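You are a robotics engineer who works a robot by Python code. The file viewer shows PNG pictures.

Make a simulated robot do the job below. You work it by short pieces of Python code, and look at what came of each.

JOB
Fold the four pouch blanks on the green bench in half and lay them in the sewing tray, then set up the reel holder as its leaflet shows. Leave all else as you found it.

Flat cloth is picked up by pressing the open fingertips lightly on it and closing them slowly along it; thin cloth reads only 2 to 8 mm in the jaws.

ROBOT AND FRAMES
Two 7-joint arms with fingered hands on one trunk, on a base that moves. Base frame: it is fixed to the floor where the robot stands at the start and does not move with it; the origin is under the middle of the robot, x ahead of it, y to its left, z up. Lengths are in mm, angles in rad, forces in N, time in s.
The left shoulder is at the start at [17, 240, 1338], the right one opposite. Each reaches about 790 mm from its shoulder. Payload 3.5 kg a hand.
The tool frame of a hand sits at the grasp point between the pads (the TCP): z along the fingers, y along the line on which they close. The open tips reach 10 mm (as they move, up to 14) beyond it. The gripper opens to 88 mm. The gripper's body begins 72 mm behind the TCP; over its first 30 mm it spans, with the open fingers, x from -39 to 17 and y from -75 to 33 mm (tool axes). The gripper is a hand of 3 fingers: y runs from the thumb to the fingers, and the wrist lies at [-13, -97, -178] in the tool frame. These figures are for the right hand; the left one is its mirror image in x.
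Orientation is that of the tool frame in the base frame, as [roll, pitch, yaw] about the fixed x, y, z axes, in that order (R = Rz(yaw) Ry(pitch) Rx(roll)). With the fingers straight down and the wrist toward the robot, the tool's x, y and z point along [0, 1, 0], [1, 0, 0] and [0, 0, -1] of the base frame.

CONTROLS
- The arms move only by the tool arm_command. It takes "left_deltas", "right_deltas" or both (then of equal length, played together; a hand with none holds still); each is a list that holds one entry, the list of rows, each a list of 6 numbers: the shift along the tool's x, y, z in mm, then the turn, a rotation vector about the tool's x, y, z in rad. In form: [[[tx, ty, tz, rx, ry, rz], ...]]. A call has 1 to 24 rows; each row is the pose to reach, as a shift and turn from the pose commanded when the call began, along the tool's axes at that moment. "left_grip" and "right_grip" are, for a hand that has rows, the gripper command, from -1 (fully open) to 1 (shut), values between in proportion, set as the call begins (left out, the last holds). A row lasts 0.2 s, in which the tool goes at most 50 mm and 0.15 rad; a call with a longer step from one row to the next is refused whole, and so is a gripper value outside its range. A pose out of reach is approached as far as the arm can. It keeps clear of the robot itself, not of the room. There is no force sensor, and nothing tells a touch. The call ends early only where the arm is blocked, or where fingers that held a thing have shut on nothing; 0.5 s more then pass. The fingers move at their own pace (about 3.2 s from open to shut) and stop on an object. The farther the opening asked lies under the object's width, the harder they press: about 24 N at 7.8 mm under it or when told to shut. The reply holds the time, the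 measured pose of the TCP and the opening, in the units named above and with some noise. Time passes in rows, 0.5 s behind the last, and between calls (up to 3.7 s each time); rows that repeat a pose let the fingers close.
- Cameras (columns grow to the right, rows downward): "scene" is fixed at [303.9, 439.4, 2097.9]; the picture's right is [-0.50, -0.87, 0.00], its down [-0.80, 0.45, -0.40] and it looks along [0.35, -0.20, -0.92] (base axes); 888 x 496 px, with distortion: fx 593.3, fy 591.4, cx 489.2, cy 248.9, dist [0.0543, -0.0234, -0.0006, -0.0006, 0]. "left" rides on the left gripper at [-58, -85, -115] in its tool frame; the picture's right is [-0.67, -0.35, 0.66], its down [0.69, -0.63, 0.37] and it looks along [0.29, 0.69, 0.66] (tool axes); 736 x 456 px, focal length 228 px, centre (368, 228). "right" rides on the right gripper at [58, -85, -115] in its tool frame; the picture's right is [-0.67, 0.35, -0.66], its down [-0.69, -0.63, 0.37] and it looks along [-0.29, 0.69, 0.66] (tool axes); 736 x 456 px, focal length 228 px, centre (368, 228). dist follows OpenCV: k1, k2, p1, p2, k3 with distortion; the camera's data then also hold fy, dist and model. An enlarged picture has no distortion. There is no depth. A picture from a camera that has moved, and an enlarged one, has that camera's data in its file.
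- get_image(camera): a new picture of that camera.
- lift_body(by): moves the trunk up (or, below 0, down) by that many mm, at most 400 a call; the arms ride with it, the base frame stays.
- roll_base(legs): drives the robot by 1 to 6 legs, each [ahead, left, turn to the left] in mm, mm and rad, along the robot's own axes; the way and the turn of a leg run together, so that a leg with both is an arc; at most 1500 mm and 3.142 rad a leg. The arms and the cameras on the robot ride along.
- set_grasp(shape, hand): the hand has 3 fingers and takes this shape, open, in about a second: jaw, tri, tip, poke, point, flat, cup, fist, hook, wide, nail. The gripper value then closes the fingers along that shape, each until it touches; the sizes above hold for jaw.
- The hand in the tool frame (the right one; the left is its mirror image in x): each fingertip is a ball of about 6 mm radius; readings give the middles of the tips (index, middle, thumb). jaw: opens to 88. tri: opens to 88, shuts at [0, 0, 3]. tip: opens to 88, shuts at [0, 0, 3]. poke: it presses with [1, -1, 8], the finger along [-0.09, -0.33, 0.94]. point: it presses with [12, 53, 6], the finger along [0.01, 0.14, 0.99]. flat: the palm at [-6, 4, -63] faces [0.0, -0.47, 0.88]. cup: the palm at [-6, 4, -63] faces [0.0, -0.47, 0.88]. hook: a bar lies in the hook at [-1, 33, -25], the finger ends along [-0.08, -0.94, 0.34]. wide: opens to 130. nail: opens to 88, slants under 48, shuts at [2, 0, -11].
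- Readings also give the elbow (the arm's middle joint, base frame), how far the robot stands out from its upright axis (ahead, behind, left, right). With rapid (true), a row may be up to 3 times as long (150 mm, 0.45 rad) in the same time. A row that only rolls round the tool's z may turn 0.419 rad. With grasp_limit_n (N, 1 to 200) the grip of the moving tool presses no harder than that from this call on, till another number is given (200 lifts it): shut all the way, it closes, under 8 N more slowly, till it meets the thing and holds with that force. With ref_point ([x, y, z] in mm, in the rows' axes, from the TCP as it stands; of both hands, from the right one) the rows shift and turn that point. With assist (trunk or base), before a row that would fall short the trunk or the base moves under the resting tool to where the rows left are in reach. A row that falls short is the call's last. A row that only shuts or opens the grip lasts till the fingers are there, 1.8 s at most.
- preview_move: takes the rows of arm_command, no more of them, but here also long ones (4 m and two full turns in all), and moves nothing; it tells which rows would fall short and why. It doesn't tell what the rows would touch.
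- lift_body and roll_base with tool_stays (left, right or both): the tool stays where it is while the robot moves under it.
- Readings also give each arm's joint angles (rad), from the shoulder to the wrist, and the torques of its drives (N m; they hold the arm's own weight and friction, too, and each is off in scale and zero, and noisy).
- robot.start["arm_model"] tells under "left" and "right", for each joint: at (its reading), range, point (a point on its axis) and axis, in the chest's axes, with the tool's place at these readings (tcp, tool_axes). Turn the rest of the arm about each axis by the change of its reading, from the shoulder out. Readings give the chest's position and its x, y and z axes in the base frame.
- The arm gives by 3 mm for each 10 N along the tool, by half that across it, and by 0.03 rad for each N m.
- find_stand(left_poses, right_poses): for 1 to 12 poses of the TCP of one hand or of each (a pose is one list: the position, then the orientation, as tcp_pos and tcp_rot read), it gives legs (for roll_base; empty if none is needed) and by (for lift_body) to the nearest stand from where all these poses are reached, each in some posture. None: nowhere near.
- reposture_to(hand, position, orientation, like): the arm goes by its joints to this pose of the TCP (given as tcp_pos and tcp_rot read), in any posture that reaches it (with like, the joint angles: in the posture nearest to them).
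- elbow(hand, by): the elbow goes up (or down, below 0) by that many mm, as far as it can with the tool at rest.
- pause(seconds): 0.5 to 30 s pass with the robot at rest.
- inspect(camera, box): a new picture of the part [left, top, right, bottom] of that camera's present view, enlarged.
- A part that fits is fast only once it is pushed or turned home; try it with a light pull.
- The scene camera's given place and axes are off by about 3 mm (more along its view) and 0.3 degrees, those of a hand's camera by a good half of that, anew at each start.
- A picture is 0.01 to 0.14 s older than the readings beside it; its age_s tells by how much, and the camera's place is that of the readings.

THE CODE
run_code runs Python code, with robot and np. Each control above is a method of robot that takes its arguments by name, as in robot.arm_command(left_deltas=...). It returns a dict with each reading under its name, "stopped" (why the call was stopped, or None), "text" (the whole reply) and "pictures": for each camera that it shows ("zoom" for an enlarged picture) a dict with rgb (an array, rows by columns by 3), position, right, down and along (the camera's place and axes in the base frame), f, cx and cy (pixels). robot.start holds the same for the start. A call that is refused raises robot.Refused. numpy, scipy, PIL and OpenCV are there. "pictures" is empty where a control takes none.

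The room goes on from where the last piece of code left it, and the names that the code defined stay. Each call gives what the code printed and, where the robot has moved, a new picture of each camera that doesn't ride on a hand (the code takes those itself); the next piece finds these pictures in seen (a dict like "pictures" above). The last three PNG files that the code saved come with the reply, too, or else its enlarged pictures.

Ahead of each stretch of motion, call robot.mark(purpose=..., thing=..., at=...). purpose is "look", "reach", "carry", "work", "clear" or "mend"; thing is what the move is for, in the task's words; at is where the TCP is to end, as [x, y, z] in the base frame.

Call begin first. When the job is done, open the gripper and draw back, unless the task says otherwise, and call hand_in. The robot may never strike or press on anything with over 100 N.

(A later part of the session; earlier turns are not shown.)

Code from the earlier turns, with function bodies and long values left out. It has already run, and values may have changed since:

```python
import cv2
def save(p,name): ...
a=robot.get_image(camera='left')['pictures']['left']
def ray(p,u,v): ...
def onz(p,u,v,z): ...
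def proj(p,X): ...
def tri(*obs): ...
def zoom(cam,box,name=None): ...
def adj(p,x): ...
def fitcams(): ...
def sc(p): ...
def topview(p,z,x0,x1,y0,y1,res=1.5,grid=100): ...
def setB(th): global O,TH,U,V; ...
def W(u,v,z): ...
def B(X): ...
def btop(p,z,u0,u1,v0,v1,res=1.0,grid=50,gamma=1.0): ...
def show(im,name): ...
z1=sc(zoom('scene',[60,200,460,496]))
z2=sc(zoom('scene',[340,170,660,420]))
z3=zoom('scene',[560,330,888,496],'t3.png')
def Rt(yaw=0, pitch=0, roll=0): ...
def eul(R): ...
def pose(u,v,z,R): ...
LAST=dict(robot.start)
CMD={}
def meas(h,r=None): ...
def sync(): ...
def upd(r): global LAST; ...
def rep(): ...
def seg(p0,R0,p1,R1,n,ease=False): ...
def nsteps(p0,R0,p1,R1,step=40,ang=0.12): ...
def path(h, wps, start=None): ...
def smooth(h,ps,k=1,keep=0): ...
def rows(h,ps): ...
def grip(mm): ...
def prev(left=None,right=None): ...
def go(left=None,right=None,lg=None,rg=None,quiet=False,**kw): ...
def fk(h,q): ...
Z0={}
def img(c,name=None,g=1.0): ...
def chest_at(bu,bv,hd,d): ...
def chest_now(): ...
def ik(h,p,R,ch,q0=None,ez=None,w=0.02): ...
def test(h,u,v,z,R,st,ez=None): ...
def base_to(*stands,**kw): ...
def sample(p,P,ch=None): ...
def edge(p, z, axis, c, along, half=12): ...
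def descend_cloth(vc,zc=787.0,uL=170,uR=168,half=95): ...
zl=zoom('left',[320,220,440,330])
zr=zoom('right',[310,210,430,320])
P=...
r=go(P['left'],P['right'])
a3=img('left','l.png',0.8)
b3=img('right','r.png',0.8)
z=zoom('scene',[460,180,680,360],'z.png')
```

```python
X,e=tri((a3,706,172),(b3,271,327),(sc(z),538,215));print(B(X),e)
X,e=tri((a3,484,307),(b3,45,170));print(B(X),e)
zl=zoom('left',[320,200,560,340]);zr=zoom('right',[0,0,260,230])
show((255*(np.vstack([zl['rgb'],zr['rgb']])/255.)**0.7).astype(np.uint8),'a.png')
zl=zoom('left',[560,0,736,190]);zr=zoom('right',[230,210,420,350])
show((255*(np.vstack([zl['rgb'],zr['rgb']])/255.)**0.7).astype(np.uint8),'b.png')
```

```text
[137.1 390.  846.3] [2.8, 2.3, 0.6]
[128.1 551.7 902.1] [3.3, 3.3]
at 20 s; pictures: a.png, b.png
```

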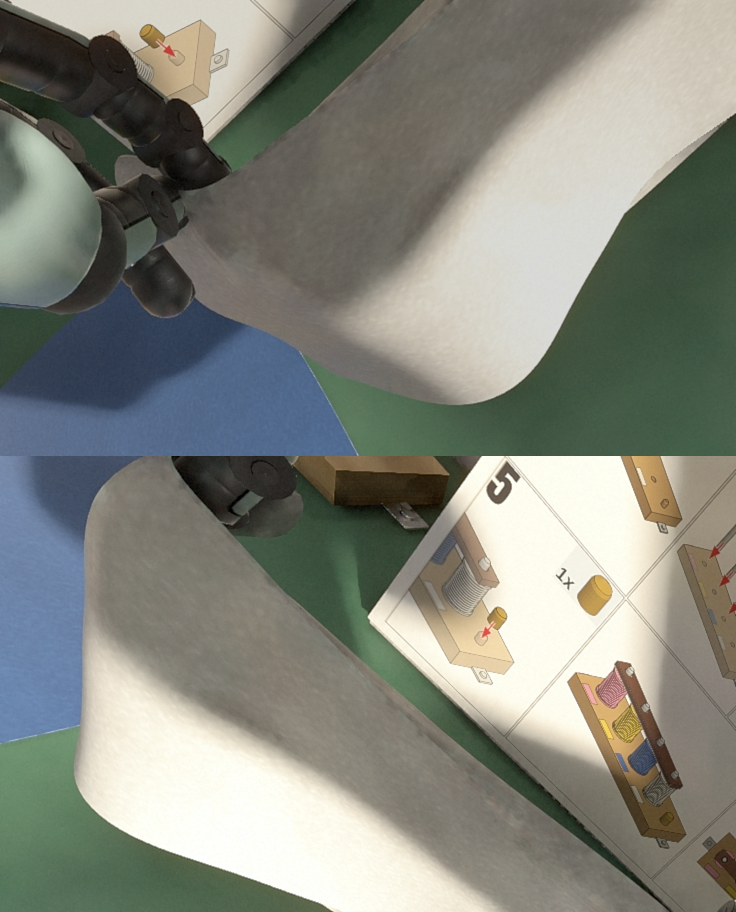

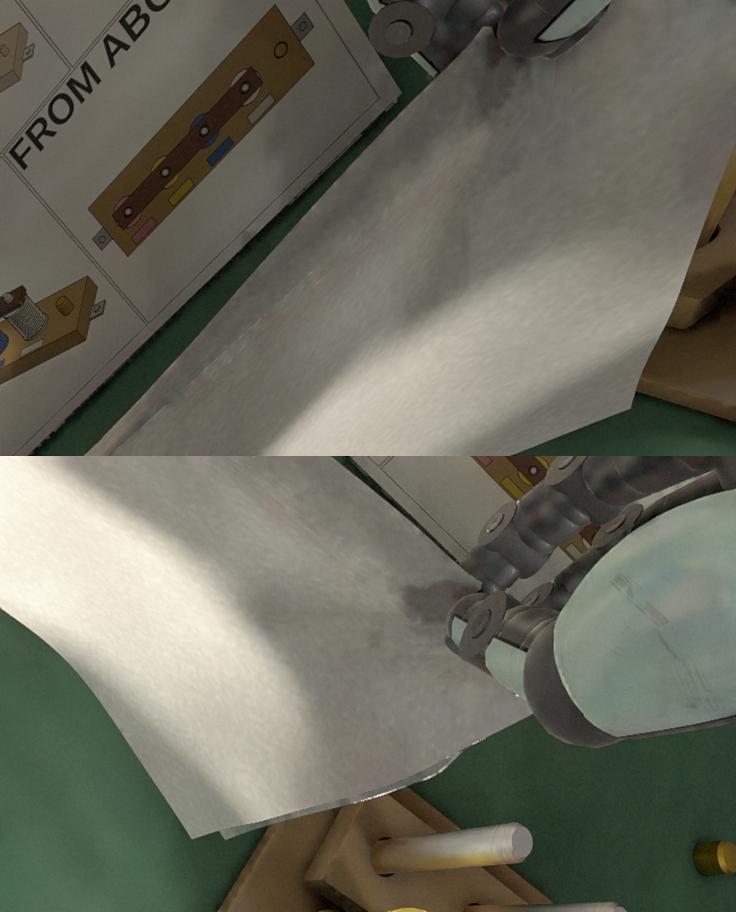

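```python
S=sc(img('scene'))
for z_ in(700,780,900,1000): print(z_,[B(onz(S,*uv,z_)).round() for uv in((573,385),(600,366),(660,343))])
zt=sc(Z0['tray']);save(Z0['tray'],'a.png')
z=zoom('scene',[500,320,760,470],'z.png')
```

```text
700 [array([-75., 555., 700.]), array([-61., 477., 700.]), array([-68., 320., 700.])]
780 [array([-85., 571., 780.]), array([-71., 497., 780.]), array([-77., 349., 780.])]
900 [array([-99., 595., 900.]), array([-86., 528., 900.]), array([-92., 393., 900.])]
1000 [array([-111.,  614., 1000.]), array([ -99.,  553., 1000.]), array([-105.,  430., 1000.])]
at 20 s; pictures: a.png, z.png
```

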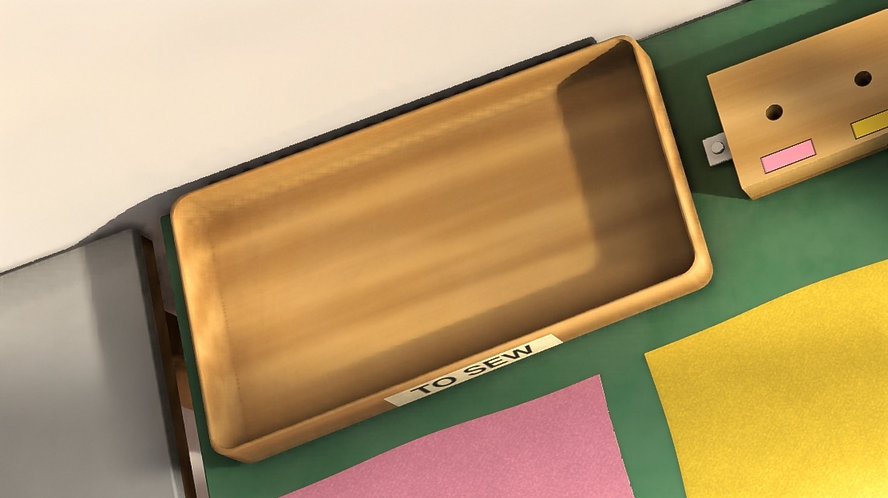

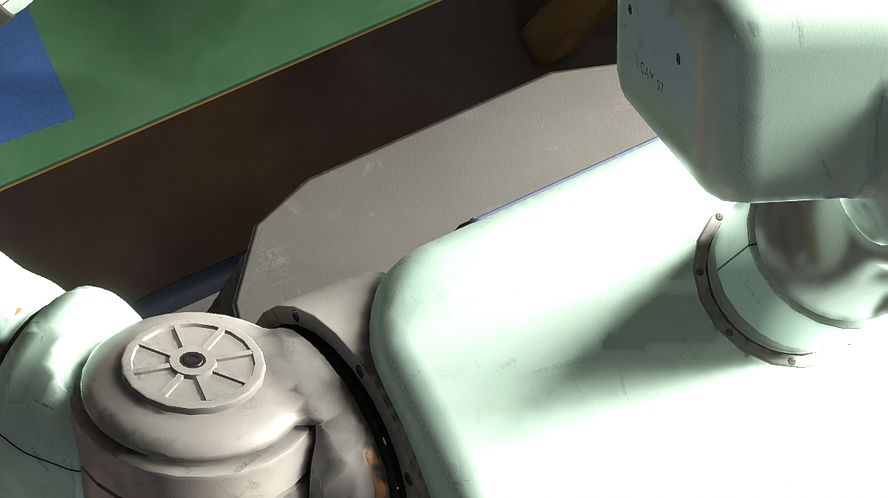

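```python
def robview(p,xplane,base=(0,0,0),g=0.45):
    # picture resampled on a vertical plane x=xplane of the robot frame
    ys=np.arange(300,-300,-1.5);zs_=np.arange(1100,100,-1.5);Y,Z=np.meshgrid(ys,zs_)
    P=np.stack([np.full(Y.size,xplane),Y.ravel(),Z.ravel()],1)
    uv=proj(p,P).reshape(*Y.shape,2).astype(np.float32)
    uv[(((P-p['position'])@p['along']).reshape(Y.shape)<1)]=-10
    return (255*(cv2.remap(p['rgb'],uv[...,0],uv[...,1],cv2.INTER_CUBIC)/255.)**g).astype(np.uint8)
show(cv2.resize((255*(a['rgb'][300:,480:]/255.)**0.45).astype(np.uint8),None,fx=4,fy=4,interpolation=cv2.INTER_CUBIC),'a.png')
show((255*(z3['rgb']/255.)**0.6).astype(np.uint8),'b.png')
for by in (0,):
  for uu in(430,470,500,530,560):
    r=robot.find_stand(left_poses=[pose(uu,800+95,1150,Rt(0,0))],right_poses=[pose(uu,800-95,1150,Rt(0,0))]);L=r['legs'];print(uu,r['text'].replace('\n',' '))
```

```text
430 legs: [[150.0, 300.0, 0.0]] by: -200.0
470 legs: [[150.0, 300.0, 0.0]] by: -200.0
500 legs: [[150.0, 300.0, 0.0]] by: -200.0
530 legs: None by: None
560 legs: None by: None
at 20 s; pictures: scene, a.png, b.png
```

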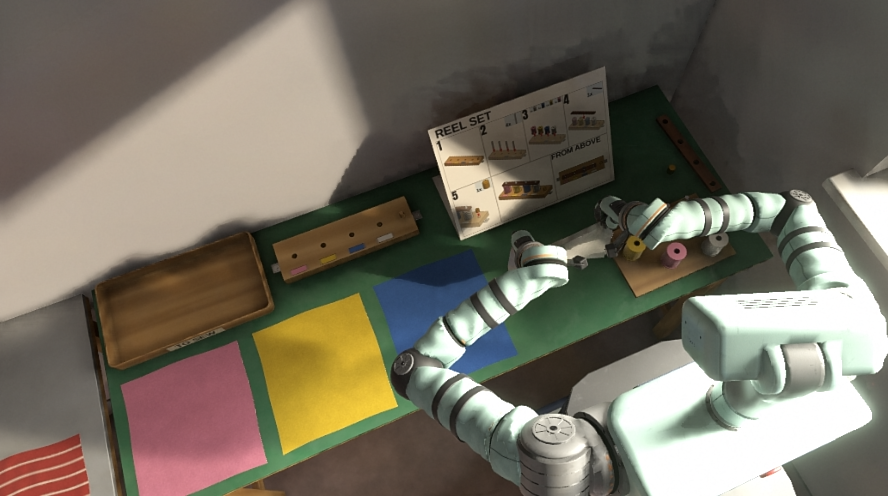

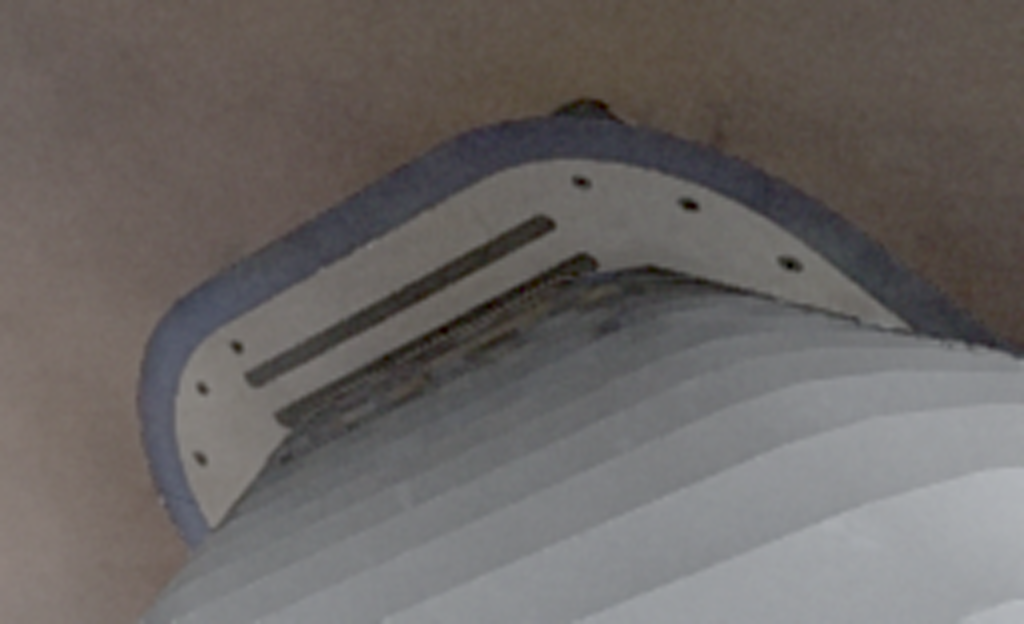

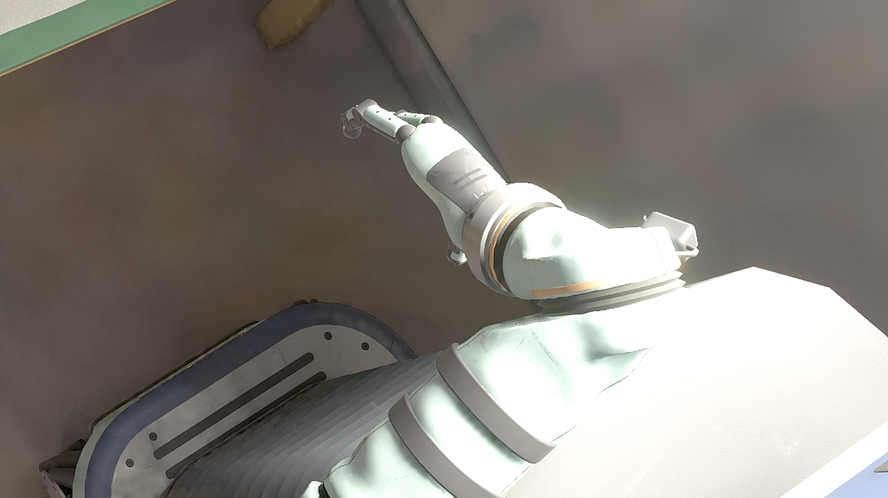

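```python
c=lambda x,y:(480+(x+.5)/4-.5,300+(y+.5)/4-.5)
s3=sc(z3)
for nm,pa,ps in(('screwL',c(237,346),(152,436)),('screwR',c(581,182),(328,336)),('slotL',c(255,380),(158,454)),('slotR',c(548,222),(310,358))):
    print(nm,tri((a,*pa),(s3,*ps)))
for z_ in(250,300,350): print(z_,[onz(a,*c(*uv),z_).round() for uv in((290,435),(595,280),(650,266),(215,527))])
# ridges of the bellows along y=0
for uv in((440,365),(480,410),(520,440),(560,480),(620,520),(760,548)):
    o,d=ray(a,*c(*uv));print(uv,(o+d*(0-o[1])/d[1]).round())
for z_ in(1000,1050,1100,1150): print(z_,[onz(s3,*uv,z_).round() for uv in((753,267),(828,287))])
for d in(120,200,260,320):
  for st in[(-200,1200,0.05,d)]:
    for uu,z_,pit in((505,915,0.3),(505,915,0.45),(390,800,0.3)):
        test('right',uu,1293-95,z_,Rt(0,pit),st);test('left',uu,1293+95,z_,Rt(0,pit),st)
```

```text
screwL (array([191.5,  92.7, 239.8]), [1.1, 1.1])
screwR (array([ 181.4, -128.7,  242.7]), [1.6, 1.6])
slotL (array([173.5,  97.2, 239.3]), [0.8, 0.8])
slotR (array([172.8, -99.7, 237.8]), [1.9, 1.9])
250 [array([146.,  99., 250.]), array([146., -94., 250.]), array([ 141., -119.,  250.]), array([125., 173., 250.])]
300 [array([149.,  89., 300.]), array([148., -92., 300.]), array([ 144., -116.,  300.]), array([129., 159., 300.])]
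350 [array([152.,  79., 350.]), array([151., -91., 350.]), array([ 147., -113.,  350.]), array([133., 145., 350.])]
(440, 365) [145.   0. 272.]
(480, 410) [123.   0. 277.]
(520, 440) [ 99.   0. 210.]
(560, 480) [ 77.   0. 191.]
(620, 520) [32.  0. 43.]
(760, 548) [ -583.     0. -3108.]
1000 [array([ 129., -160., 1000.]), array([  95., -193., 1000.])]
1050 [array([ 137., -133., 1050.]), array([ 105., -165., 1050.])]
1100 [array([ 145., -106., 1100.]), array([ 114., -136., 1100.])]
1150 [array([ 153.,  -78., 1150.]), array([ 124., -107., 1150.])]
right (505, 1198, 915) (-200, 1200, 0.05, 120) err 0.0 q [1.33, 0.26, -1.32, 0.77, 0.69, -0.96, 1.58] elbow [ 152. 1003. 1135.]
left (505, 1388, 915) (-200, 1200, 0.05, 120) err 0.0 q [1.22, 0.56, -1.23, 0.97, 0.71, -0.76, 1.29] elbow [ 114. 1531. 1130.]
right (505, 1198, 915) (-200, 1200, 0.05, 120) err 0.0 q [1.32, 0.29, -1.42, 0.87, 0.46, -0.98, 1.86] elbow [ 151.  991. 1129.]
left (505, 1388, 915) (-200, 1200, 0.05, 120) err 0.0 q [1.2, 0.6, -1.32, 1.06, 0.37, -0.72, 1.63] elbow [ 109. 1543. 1126.]
right (390, 1198, 800) (-200, 1200, 0.05, 120) err 0.0 q [1.1, 0.33, -1.48, 1.17, 0.42, -1.21, 2.06] elbow [ 124.  958. 1069.]
left (390, 1388, 800) (-200, 1200, 0.05, 120) err 0.0 q [0.97, 0.67, -1.39, 1.35, 0.27, -0.9, 1.84] elbow [  66. 1580. 1077.]
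right (505, 1198, 915) (-200, 1200, 0.05, 200) err 0.0 q [1.41, 0.41, -1.16, 1.09, 0.8, -1.25, 1.58] elbow [ 176.  965. 1077.]
left (505, 1388, 915) (-200, 1200, 0.05, 200) err 0.0 q [1.26, 0.69, -1.04, 1.24, 0.84, -1.04, 1.25] elbow [ 123. 1563. 1068.]
right (505, 1198, 915) (-200, 1200, 0.05, 200) err 0.0 q [1.39, 0.45, -1.26, 1.18, 0.61, -1.24, 1.78] elbow [ 175.  954. 1074.]
left (505, 1388, 915) (-200, 1200, 0.05, 200) err 0.0 q [1.25, 0.74, -1.14, 1.33, 0.58, -0.96, 1.49] elbow [ 116. 1577. 1068.]
right (390, 1198, 800) (-200, 1200, 0.05, 200) err 0.0 q [1.16, 0.48, -1.32, 1.49, 0.59, -1.48, 2.01] elbow [ 148.  924. 1009.]
left (390, 1388, 800) (-200, 1200, 0.05, 200) err 0.0 q [1.01, 0.82, -1.21, 1.65, 0.49, -1.13, 1.72] elbow [  70. 1616. 1018.]
right (505, 1198, 915) (-200, 1200, 0.05, 260) err 0.0 q [1.47, 0.48, -1.05, 1.22, 0.9, -1.43, 1.57] elbow [ 191.  954. 1035.]
left (505, 1388, 915) (-200, 1200, 0.05, 260) err 0.0 q [1.32, 0.74, -0.91, 1.36, 0.95, -1.23, 1.24] elbow [ 134. 1574. 1022.]
right (505, 1198, 915) (-200, 1200, 0.05, 260) err 0.0 q [1.46, 0.52, -1.14, 1.32, 0.73, -1.4, 1.73] elbow [ 189.  941. 1032.]
left (505, 1388, 915) (-200, 1200, 0.05, 260) err 0.0 q [1.3, 0.8, -1.01, 1.46, 0.73, -1.12, 1.41] elbow [ 125. 1590. 1022.]
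right (390, 1198, 800) (-200, 1200, 0.05, 260) err 0.0 q [1.21, 0.54, -1.2, 1.67, 0.73, -1.67, 1.99] elbow [163. 911. 963.]
left (390, 1388, 800) (-200, 1200, 0.05, 260) err 0.0 q [1.04, 0.9, -1.06, 1.82, 0.66, -1.3, 1.65] elbow [  76. 1631.  971.]
right (505, 1198, 915) (-200, 1200, 0.05, 320) err 0.0 q [1.56, 0.52, -0.95, 1.29, 1.01, -1.6, 1.56] elbow [205. 951. 996.]
left (505, 1388, 915) (-200, 1200, 0.05, 320) err 0.0 q [1.39, 0.77, -0.8, 1.42, 1.07, -1.41, 1.23] elbow [ 147. 1577.  979.]
right (505, 1198, 915) (-200, 1200, 0.05, 320) err 0.0 q [1.54, 0.56, -1.03, 1.41, 0.84, -1.55, 1.68] elbow [203. 936. 991.]
left (505, 1388, 915) (-200, 1200, 0.05, 320) err 0.0 q [1.36, 0.84, -0.88, 1.54, 0.87, -1.28, 1.35] elbow [ 137. 1595.  976.]
right (390, 1198, 800) (-200, 1200, 0.05, 320) err 0.0 q [1.28, 0.58, -1.08, 1.79, 0.88, -1.86, 1.98] elbow [180. 907. 916.]
left (390, 1388, 800) (-200, 1200, 0.05, 320) err 0.0 q [1.07, 0.94, -0.91, 1.95, 0.83, -1.48, 1.61] elbow [  86. 1639.  921.]
at 20 s; pictures: none, as the robot has not moved
```

```python
robot.mark(purpose='carry',thing='white pouch blank',at=[float(x) for x in W(400,1198,805)])
r=base_to((-200,1165,0.1))
a4=img('left','l.png',0.8);b4=img('right','r.png',0.8)
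z=zoom('scene',[60,210,380,440],'z.png')
```

```text
left B [ 218.7 1289.4  963.7] err [0. 0. 0.] rot err [0. 0. 0.] open 0.0 elbow [  19. 1549. 1070.] q [0.89, 0.69, -0.89, 2.16, 1.23, -2.14, 2.01]
right B [ 239.6 1101.7  963.5] err [0. 0. 0.] rot err [0. 0. 0.] open 4.6 elbow [ 113.  798. 1078.] q [0.92, 0.71, -0.93, 2.16, 1.24, -2.12, 2.03]
t 24.0 base [-205.7 1141.5] 0.125 chest [-210.5 1141.8 1214.2] bow 0.076 out [480.0, 250.0, 450.0, 450.0] travel [-290.0, 165.0] stopped None
at 25 s; pictures: scene, l.png, r.png, z.png
```

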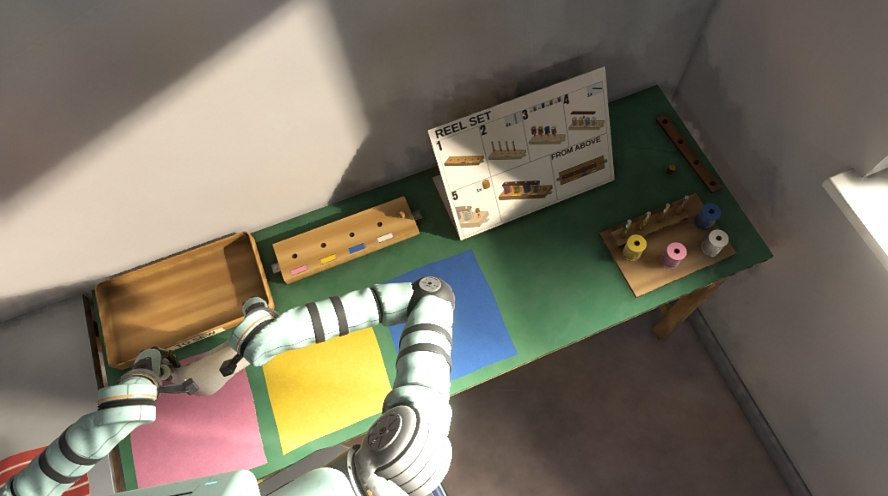

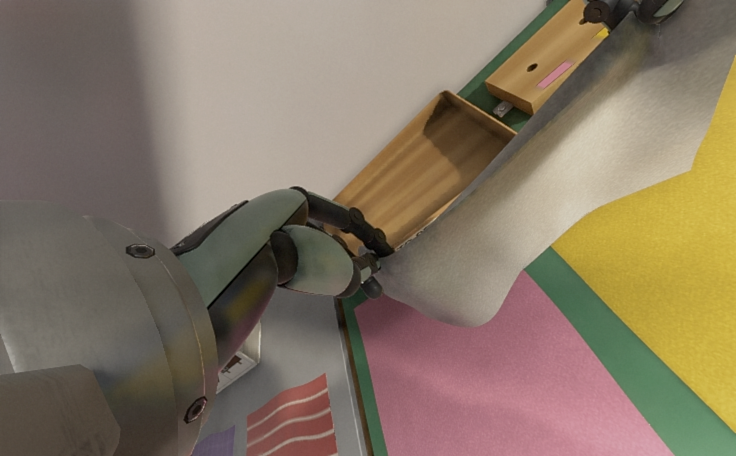

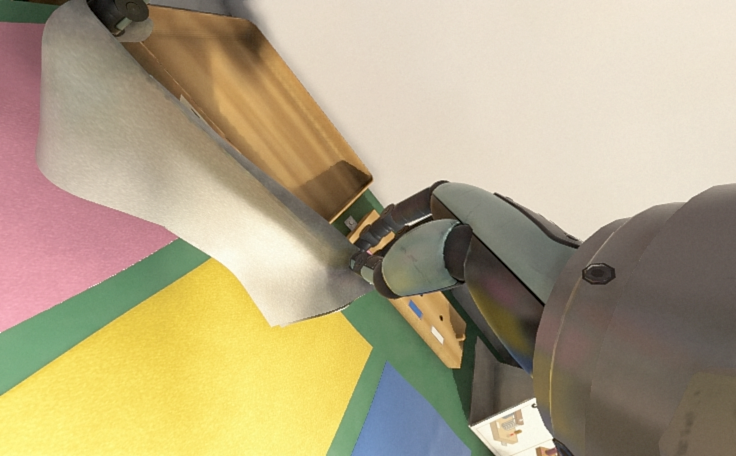

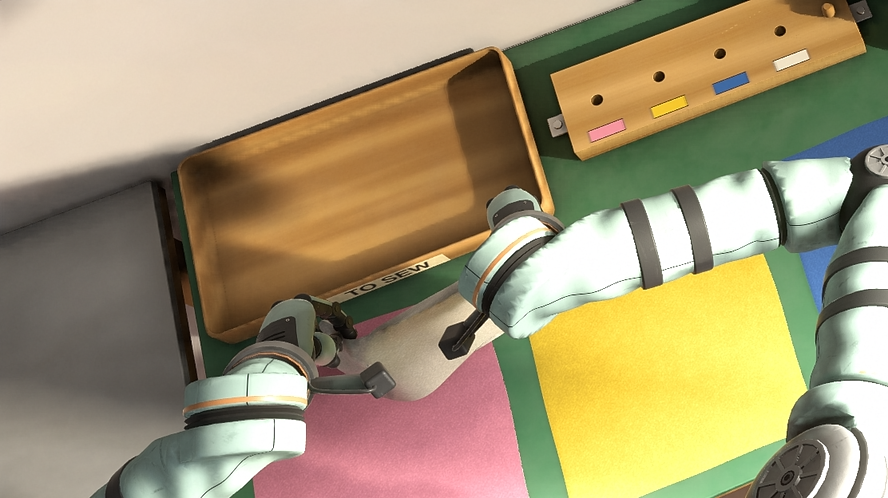

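```python
for nm,p in dict(a4=a4,b4=b4,s=z1).items():
    print(nm,'yel left',edge(p,780,1,1186,[60,100,140]),'pink right',edge(p,780,1,1222,[60,100,140]),'yel right',edge(p,780,1,936,[100,200,280]),'yel far',edge(p,780,0,309,[950,980]))
za=zoom('left',[400,40,600,200]);zb=zoom('right',[120,0,400,240]);zs2=sc(zoom('scene',[200,215,330,300]))
save(za,'a.png');save(zb,'b.png');save(zs2,'c.png')
```

```text
a4 yel left [   nan 1185.  1184.9] pink right [   nan 1221.1 1218.4] yel right [nan nan nan] yel far [  nan 311.9]
b4 yel left [   nan    nan 1186.1] pink right [   nan    nan 1219.6] yel right [  nan 931.1 933. ] yel far [306.6 306.9]
s yel left [1187.9 1186.7 1186.4] pink right [1223.6 1222.2 1219.8] yel right [937.4 932.9 934.6] yel far [307.3 307.5]
at 25 s; pictures: a.png, b.png, c.png
```

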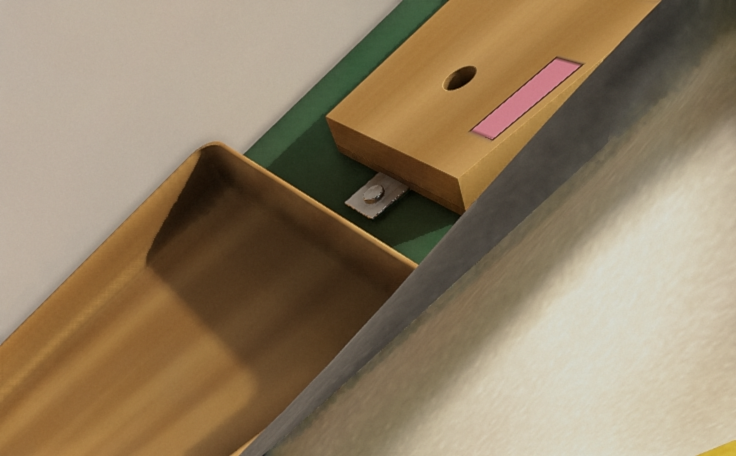

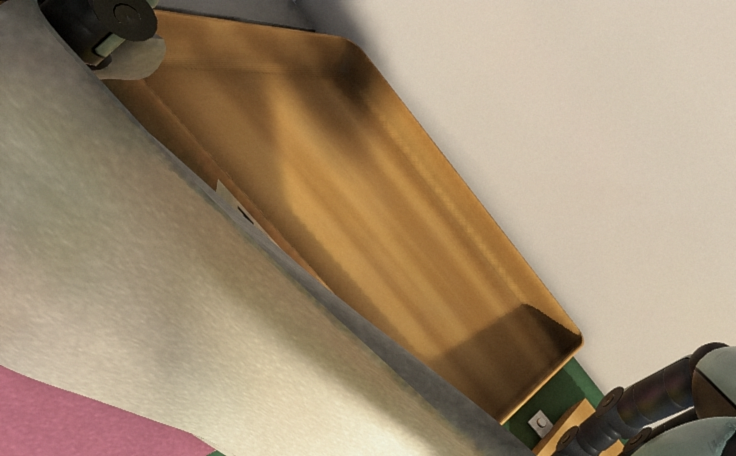

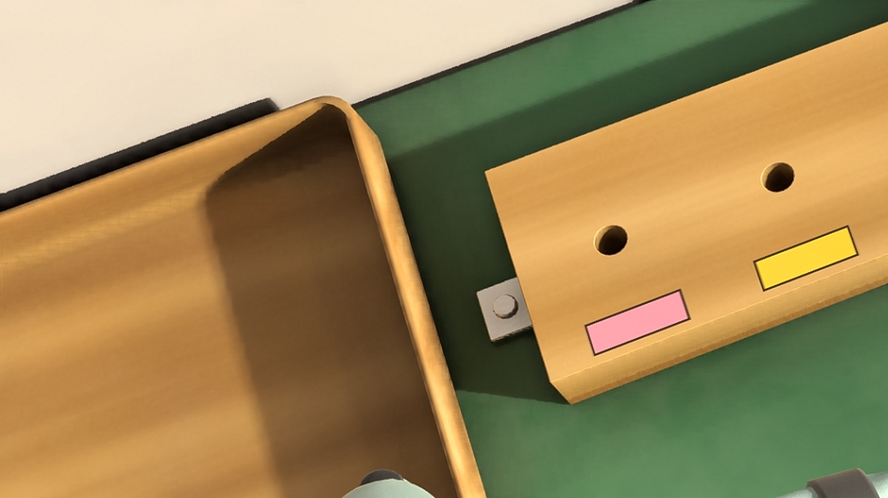

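```python
for nm,ob in dict(rim=((za,213,143),(zb,583,343),(zs2,338,98)),hole1=((za,460,78),(zs2,610.5,240.5)),cornerFL=((za,326,116),(zs2,485,172)),cornerNL=((za,458,179),(zs2,550,382)),cornerNLb=((za,464,213),(zs2,570,404)),screw=((za,373,192),(zb,541,421),(zs2,504,305))).items():
    X,e=tri(*ob);print(nm,B(X),e)
show(np.hstack([btop(zt,820,300,600,1080,1520,0.8),btop(zb,820,300,600,1080,1520,0.8)]),'a.png')
```

```text
rim [ 543.4 1123.2  811.7] [1.3, 1.3, 2.5]
hole1 [ 442.3 1041.4  805.8] [0.3, 0.3]
cornerFL [ 492.1 1080.   805.6] [0.3, 0.3]
cornerNL [ 392.8 1080.2  805.7] [0.5, 0.5]
cornerNLb [ 392.5 1080.2  783.3] [0.6, 0.6]
screw [ 442.9 1092.6  785.5] [0.6, 0.6, 0.2]
at 25 s; pictures: a.png
```

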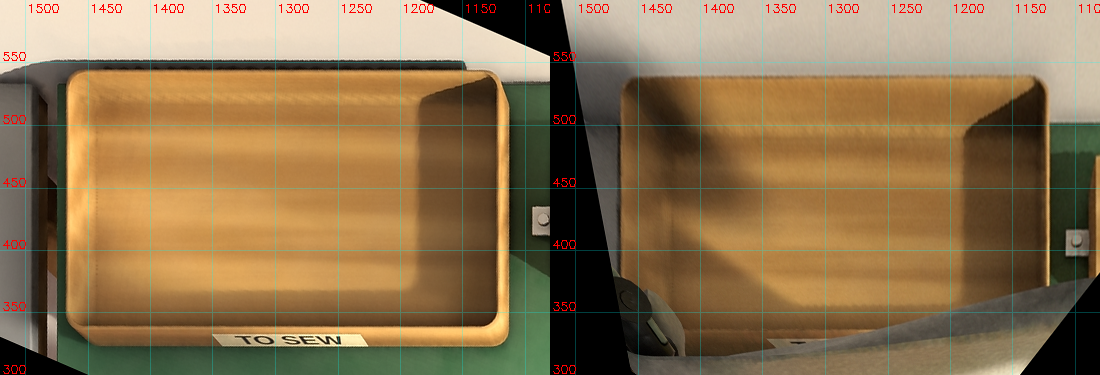

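```python
def pair(wps,half=95,vc=None):
    # wps: (u,v,z,pitch,n): both hands, rigid spacing, square to the bench
    return {h:path(h,[(W(u,v+s*half,z),Rt(0,pit),n) for u,v,z,pit,n in wps]) for h,s in(('left',1),('right',-1))}
P=pair([(420,1280,965,0.25,6),(500,1295,950,0.35,3),(525,1295,925,0.35,2),(503,1295,895,0.35,2),(400,1295,808,0.3,6)])
r=prev(P['left'],P['right'])
for d in (121,190):
  for uu,z_ in((525,925),(500,950)):
    test('right',uu,1200,z_,Rt(0,.35),(-205.7,1141.5,.125,d));test('left',uu,1390,z_,Rt(0,.35),(-205.7,1141.5,.125,d))
```

```text
every row is in reach
left fingertips at the last pose, as now bent (base frame): [[1008.0, 911.0, 809.0], [993.0, 932.0, 807.0], [1008.0, 922.0, 814.0]]
right fingertips at the last pose, as now bent (base frame): [[995.0, 739.0, 810.0], [981.0, 725.0, 808.0], [984.0, 736.0, 811.0]]
right (525, 1200, 925) (-205.7, 1141.5, 0.125, 121) err 0.0 q [1.43, 0.04, -1.43, 0.31, 0.77, -0.77, 1.51] elbow [ 141. 1040. 1143.]
left (525, 1390, 925) (-205.7, 1141.5, 0.125, 121) err 0.0 q [1.3, 0.42, -1.28, 0.58, 0.93, -0.45, 0.88] elbow [ 101. 1450. 1139.]
right (500, 1200, 950) (-205.7, 1141.5, 0.125, 121) err 0.0 q [1.38, 0.26, -1.31, 0.82, 0.69, -1.11, 1.71] elbow [ 164.  976. 1148.]
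left (500, 1390, 950) (-205.7, 1141.5, 0.125, 121) err 0.0 q [1.25, 0.59, -1.19, 0.95, 0.78, -0.67, 1.11] elbow [  85. 1502. 1143.]
right (525, 1200, 925) (-205.7, 1141.5, 0.125, 190) err 0.0 q [1.48, 0.3, -1.24, 0.83, 0.76, -1.15, 1.62] elbow [ 182.  976. 1098.]
left (525, 1390, 925) (-205.7, 1141.5, 0.125, 190) err 0.0 q [1.33, 0.6, -1.1, 0.94, 0.89, -0.75, 0.99] elbow [ 104. 1500. 1088.]
right (500, 1200, 950) (-205.7, 1141.5, 0.125, 190) err 0.0 q [1.45, 0.38, -1.18, 1.07, 0.79, -1.34, 1.69] elbow [ 187.  950. 1100.]
left (500, 1390, 950) (-205.7, 1141.5, 0.125, 190) err 0.0 q [1.29, 0.7, -1.02, 1.17, 0.88, -0.91, 1.08] elbow [  90. 1529. 1089.]
at 25 s; pictures: scene
```

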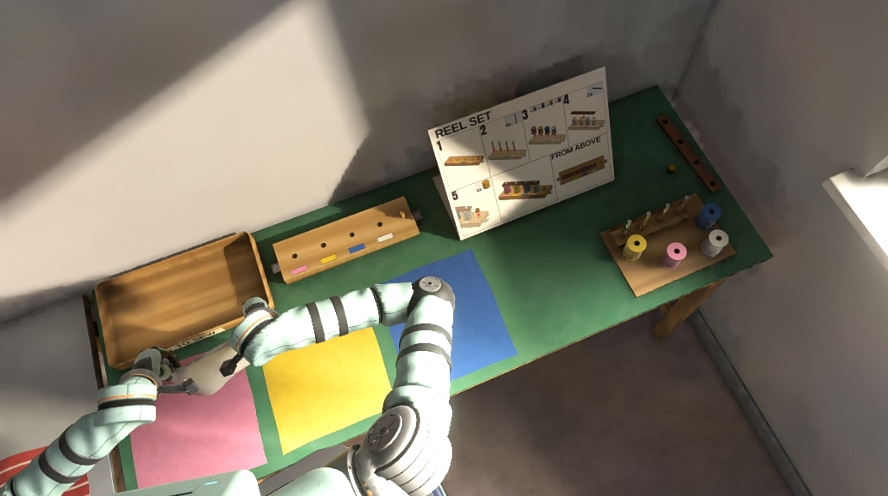

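```python
P=pair([(410,1280,965,0.25,6),(490,1295,952,0.35,3),(515,1295,930,0.35,2)])
P={h:smooth(h,P[h]) for h in P}
r=go(P['left'],P['right'])
a5=img('left','l.png',0.8);b5=img('right','r.png',0.8)
z=zoom('scene',[60,190,320,380],'z.png')
```

```text
left B [ 515.7 1389.4  929.8] err [ 0.7 -0.6 -0.2] rot err [2. 4. 0.] open 0.0 elbow [  84. 1468. 1111.] q [1.16, 0.45, -0.89, 0.77, 0.72, -0.65, 0.82]
right B [ 515.6 1201.   929.7] err [ 0.6  1.  -0.3] rot err [ 0.  4. -3.] open 4.6 elbow [ 145. 1007. 1130.] q [1.34, 0.12, -1.12, 0.56, 0.53, -0.96, 1.52]
t 28.1 base [-205.7 1141.4] 0.125 chest [-209.5 1141.8 1214.4] bow 0.077 out [770.0, 250.0, 360.0, 310.0] travel [-290.0, 165.0] stopped None
at 29 s; pictures: scene, l.png, r.png, z.png
```

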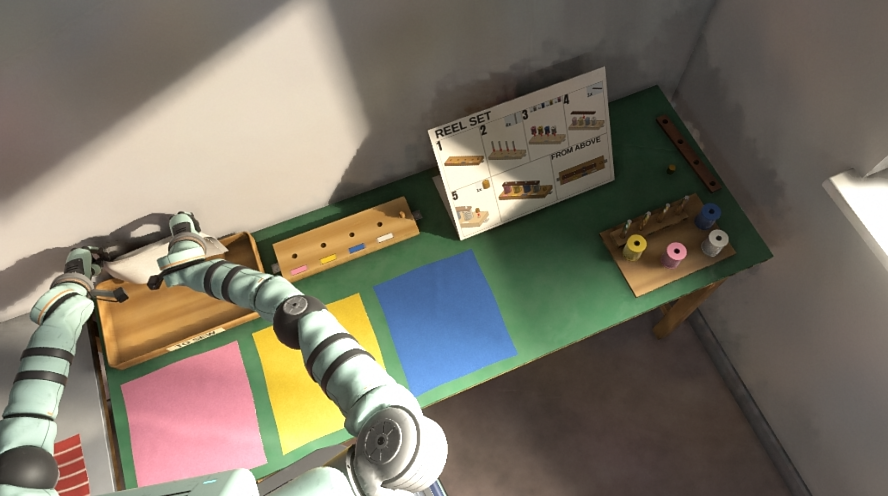

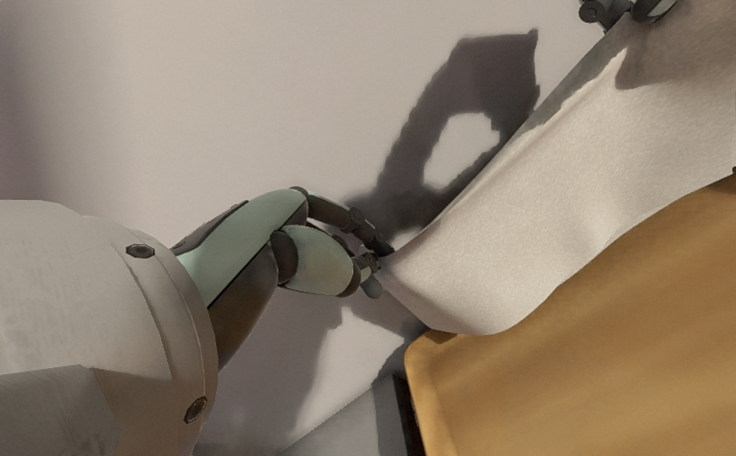

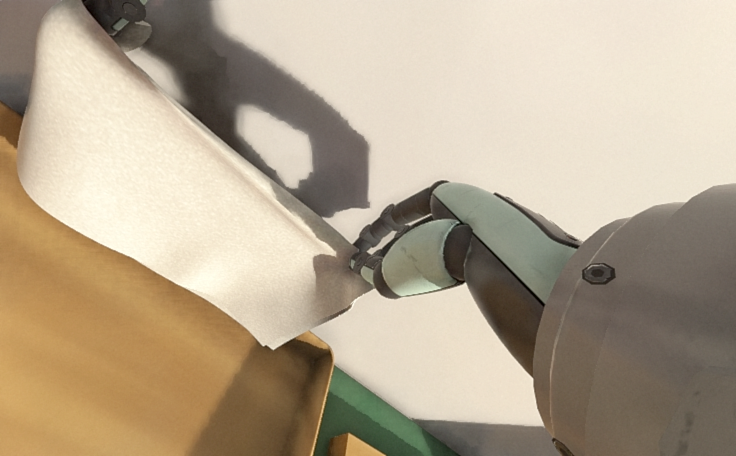

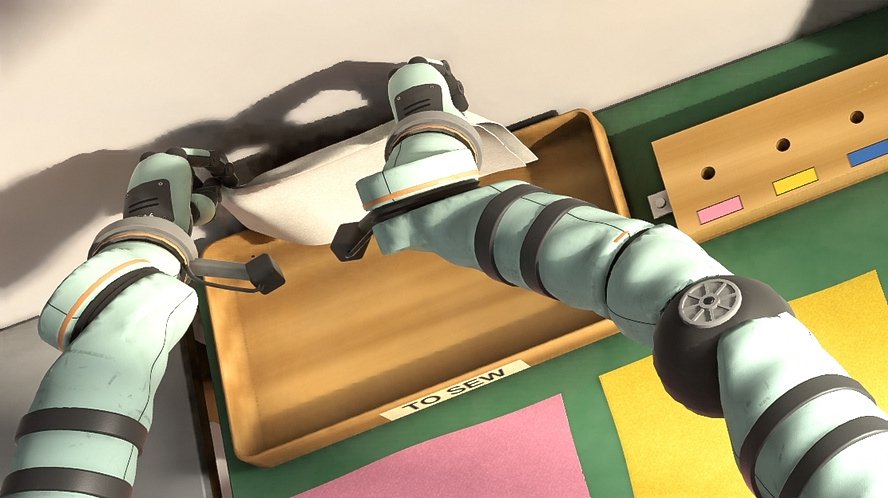

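```python
za=zoom('left',[330,220,520,350]);zb=zoom('right',[0,0,200,200]);zs2=sc(zoom('scene',[70,225,190,300]))
show((255*(za['rgb']/255.)**0.7).astype(np.uint8),'a.png');save(zb,'b.png');save(zs2,'c.png')
X,e=tri((b5,274,350),(sc(z),538,159));print(B(X),e)
```

```text
[ 519.7 1179.8  800.3] [0.5, 0.5]
at 29 s; pictures: a.png, b.png, c.png
```

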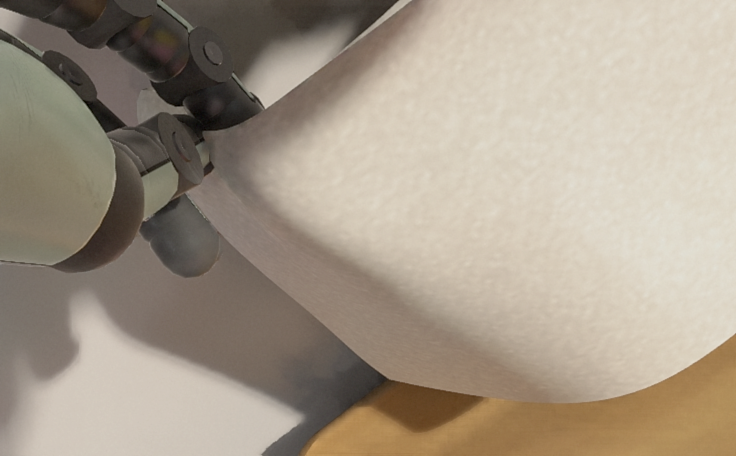

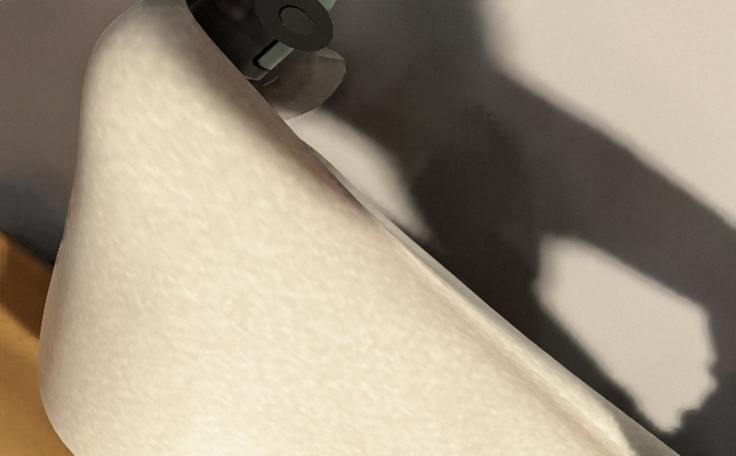

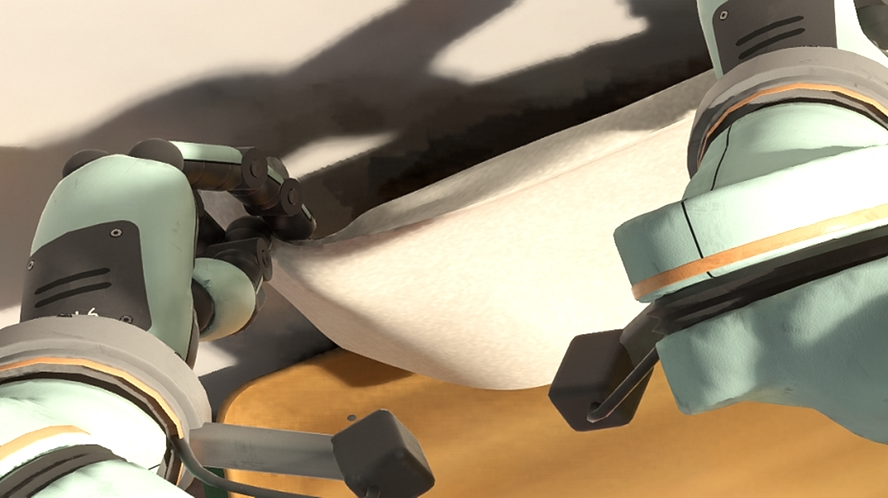

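```python
X,e=tri((za,388,379),(zs2,335,345));print(B(X),e)
P=pair([(502,1295,912,0.35,1),(480,1295,890,0.35,2),(420,1295,835,0.33,4),(390,1295,810,0.3,3)])
r=go(P['left'],P['right'])
a5=img('left','l.png',0.8);b5=img('right','r.png',0.8)
z=zoom('scene',[60,190,320,380],'z.png')
```

```text
[ 555.5 1430.9  804.1] [1.3, 1.3]
left B [ 389.7 1389.5  810.4] err [-0.3 -0.5  0.4] rot err [-2. -1.  4.] open 0.0 elbow [  -9. 1525. 1018.] q [0.72, 0.57, -0.83, 1.29, 0.33, -0.78, 1.16]
right B [ 390.1 1200.   810.4] err [ 0.1 -0.   0.4] rot err [-1. -6. -1.] open 4.6 elbow [ 113.  945. 1041.] q [1.0, 0.22, -1.22, 1.08, 0.34, -1.3, 1.92]
t 31.4 base [-205.7 1141.4] 0.125 chest [-210.5 1141.8 1213.9] bow 0.076 out [640.0, 250.0, 440.0, 310.0] travel [-290.0, 165.0] stopped None
at 32 s; pictures: scene, l.png, r.png, z.png
```

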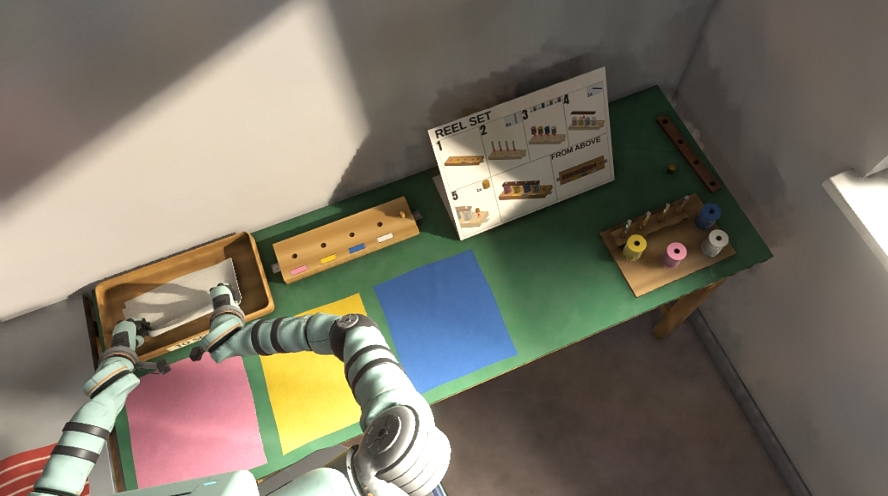

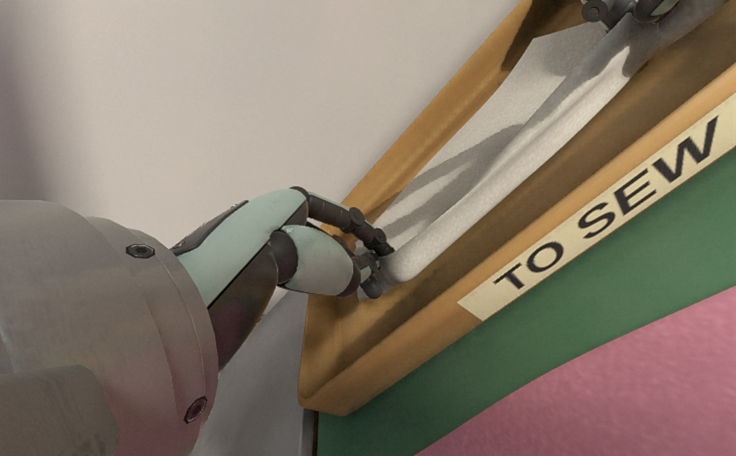

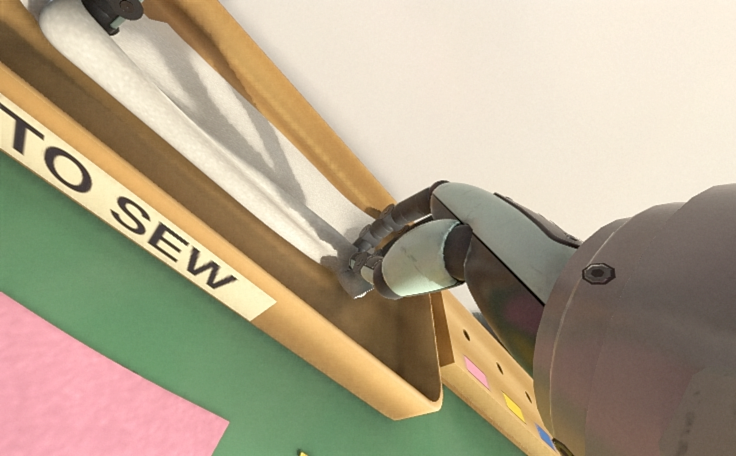

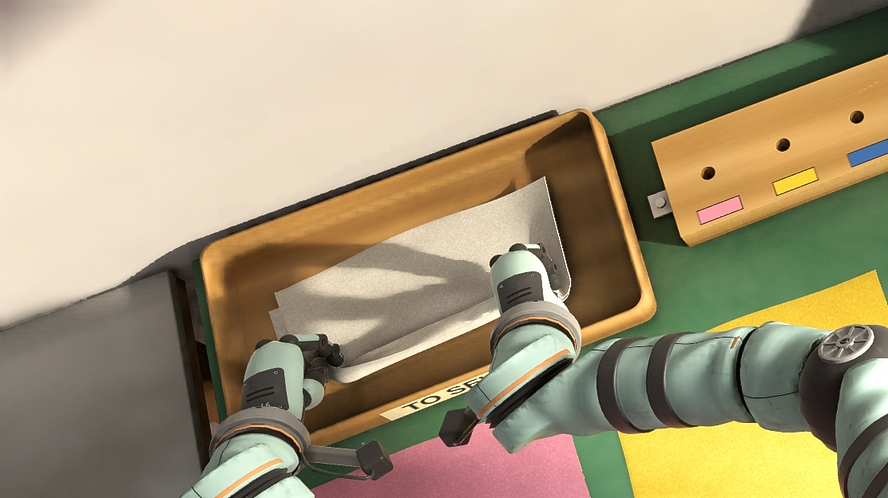

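```python
show(btop(sc(z),786,300,600,1080,1520,0.6),'a.png')
robot.mark(purpose='clear',thing='white pouch blank',at=[float(x) for x in W(330,1200,900)])
P=pair([(387,1295,809,0.3,2),(385,1295,810,0.3,2),(383,1295,818,0.3,2),(380,1295,840,0.28,2),(340,1295,900,0.2,2)])
r=go(P['left'],P['right'],lg=grip(30),rg=grip(30))
a5=img('left','l.png',0.8)
z=zoom('scene',[60,190,320,380],'z.png')
```

```text
left B [ 339.  1388.9  901. ] err [-1.  -1.1  1. ] rot err [-0. -1. -3.] open 31.7 elbow [ -23. 1575. 1052.] q [0.73, 0.77, -0.77, 1.72, 0.71, -1.23, 1.22]
right B [ 338.9 1199.5  900.9] err [-1.1 -0.5  0.9] rot err [-2. -0.  0.] open 28.3 elbow [ 118.  913. 1045.] q [0.97, 0.32, -1.02, 1.54, 0.65, -1.77, 1.88]
t 34.5 base [-205.7 1141.4] 0.125 chest [-210.8 1141.8 1214.5] bow 0.076 out [620.0, 250.0, 490.0, 330.0] travel [-290.0, 165.0] stopped None
at 35 s; pictures: scene, a.png, l.png, z.png
```

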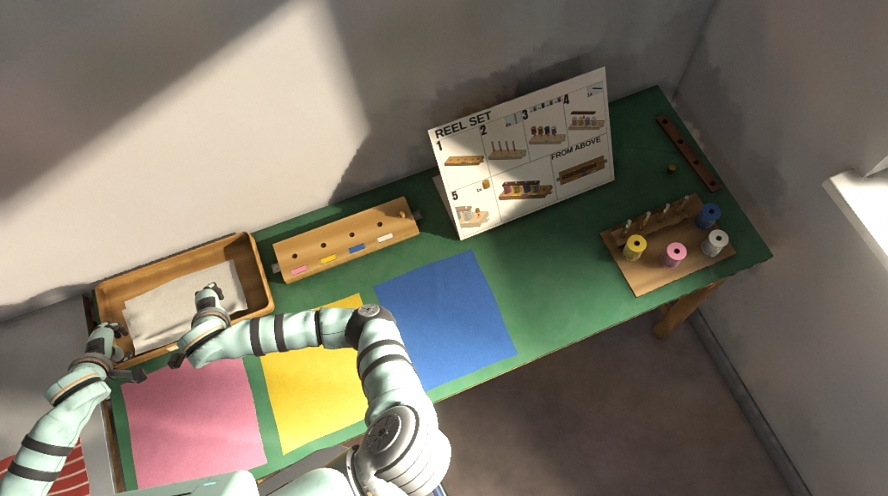

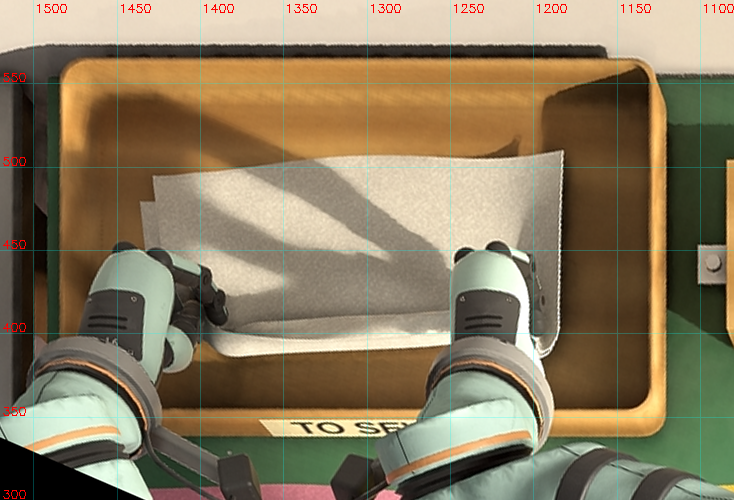

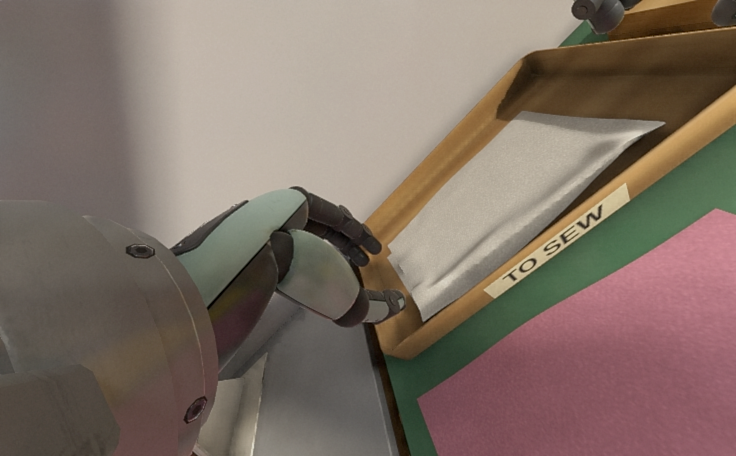

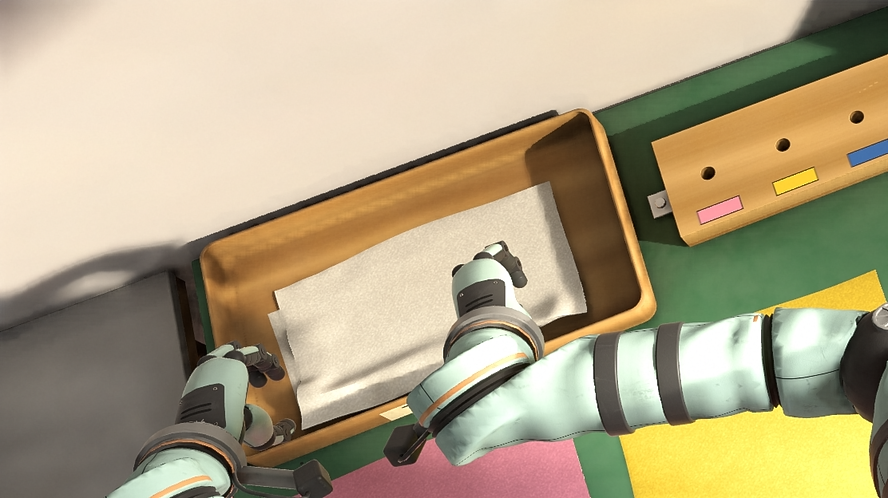

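```python
b5=img('right')
show(np.vstack([btop(sc(z),787,330,560,1120,1480,0.5),btop(a5,787,330,560,1120,1480,0.5)]),'a.png')
zr=zoom('right',[0,0,400,330],'b.png')
for nm,vc,p in(('blue',775,z1),('blue',775,z2),('yellow',1061,z1),('pink',1346,z1)):
    print(nm,'near',edge(p,780,0,28,[vc-95,vc,vc+40,vc+95]),'far',edge(p,780,0,309,[vc-95,vc,vc+95]),'right',edge(p,780,1,vc-127,[168],9),'left',edge(p,780,1,vc+125,[168],9))
```

```text
blue near [27.2 29.4 30.5 30.2] far [306.9 311.9 309. ] right [647.9] left [900.3]
blue near [27.1 29.3 30.5 30.1] far [306.6 311.7 309. ] right [647.8] left [900.2]
yellow near [27.5 29.6 31.  30.1] far [307.3 312.3 309.6] right [933.1] left [1185.7]
pink near [28.  30.1  nan  nan] far [307.5 312.7 310. ] right [1218.2] left [1471.1]
at 35 s; pictures: a.png, b.png
```

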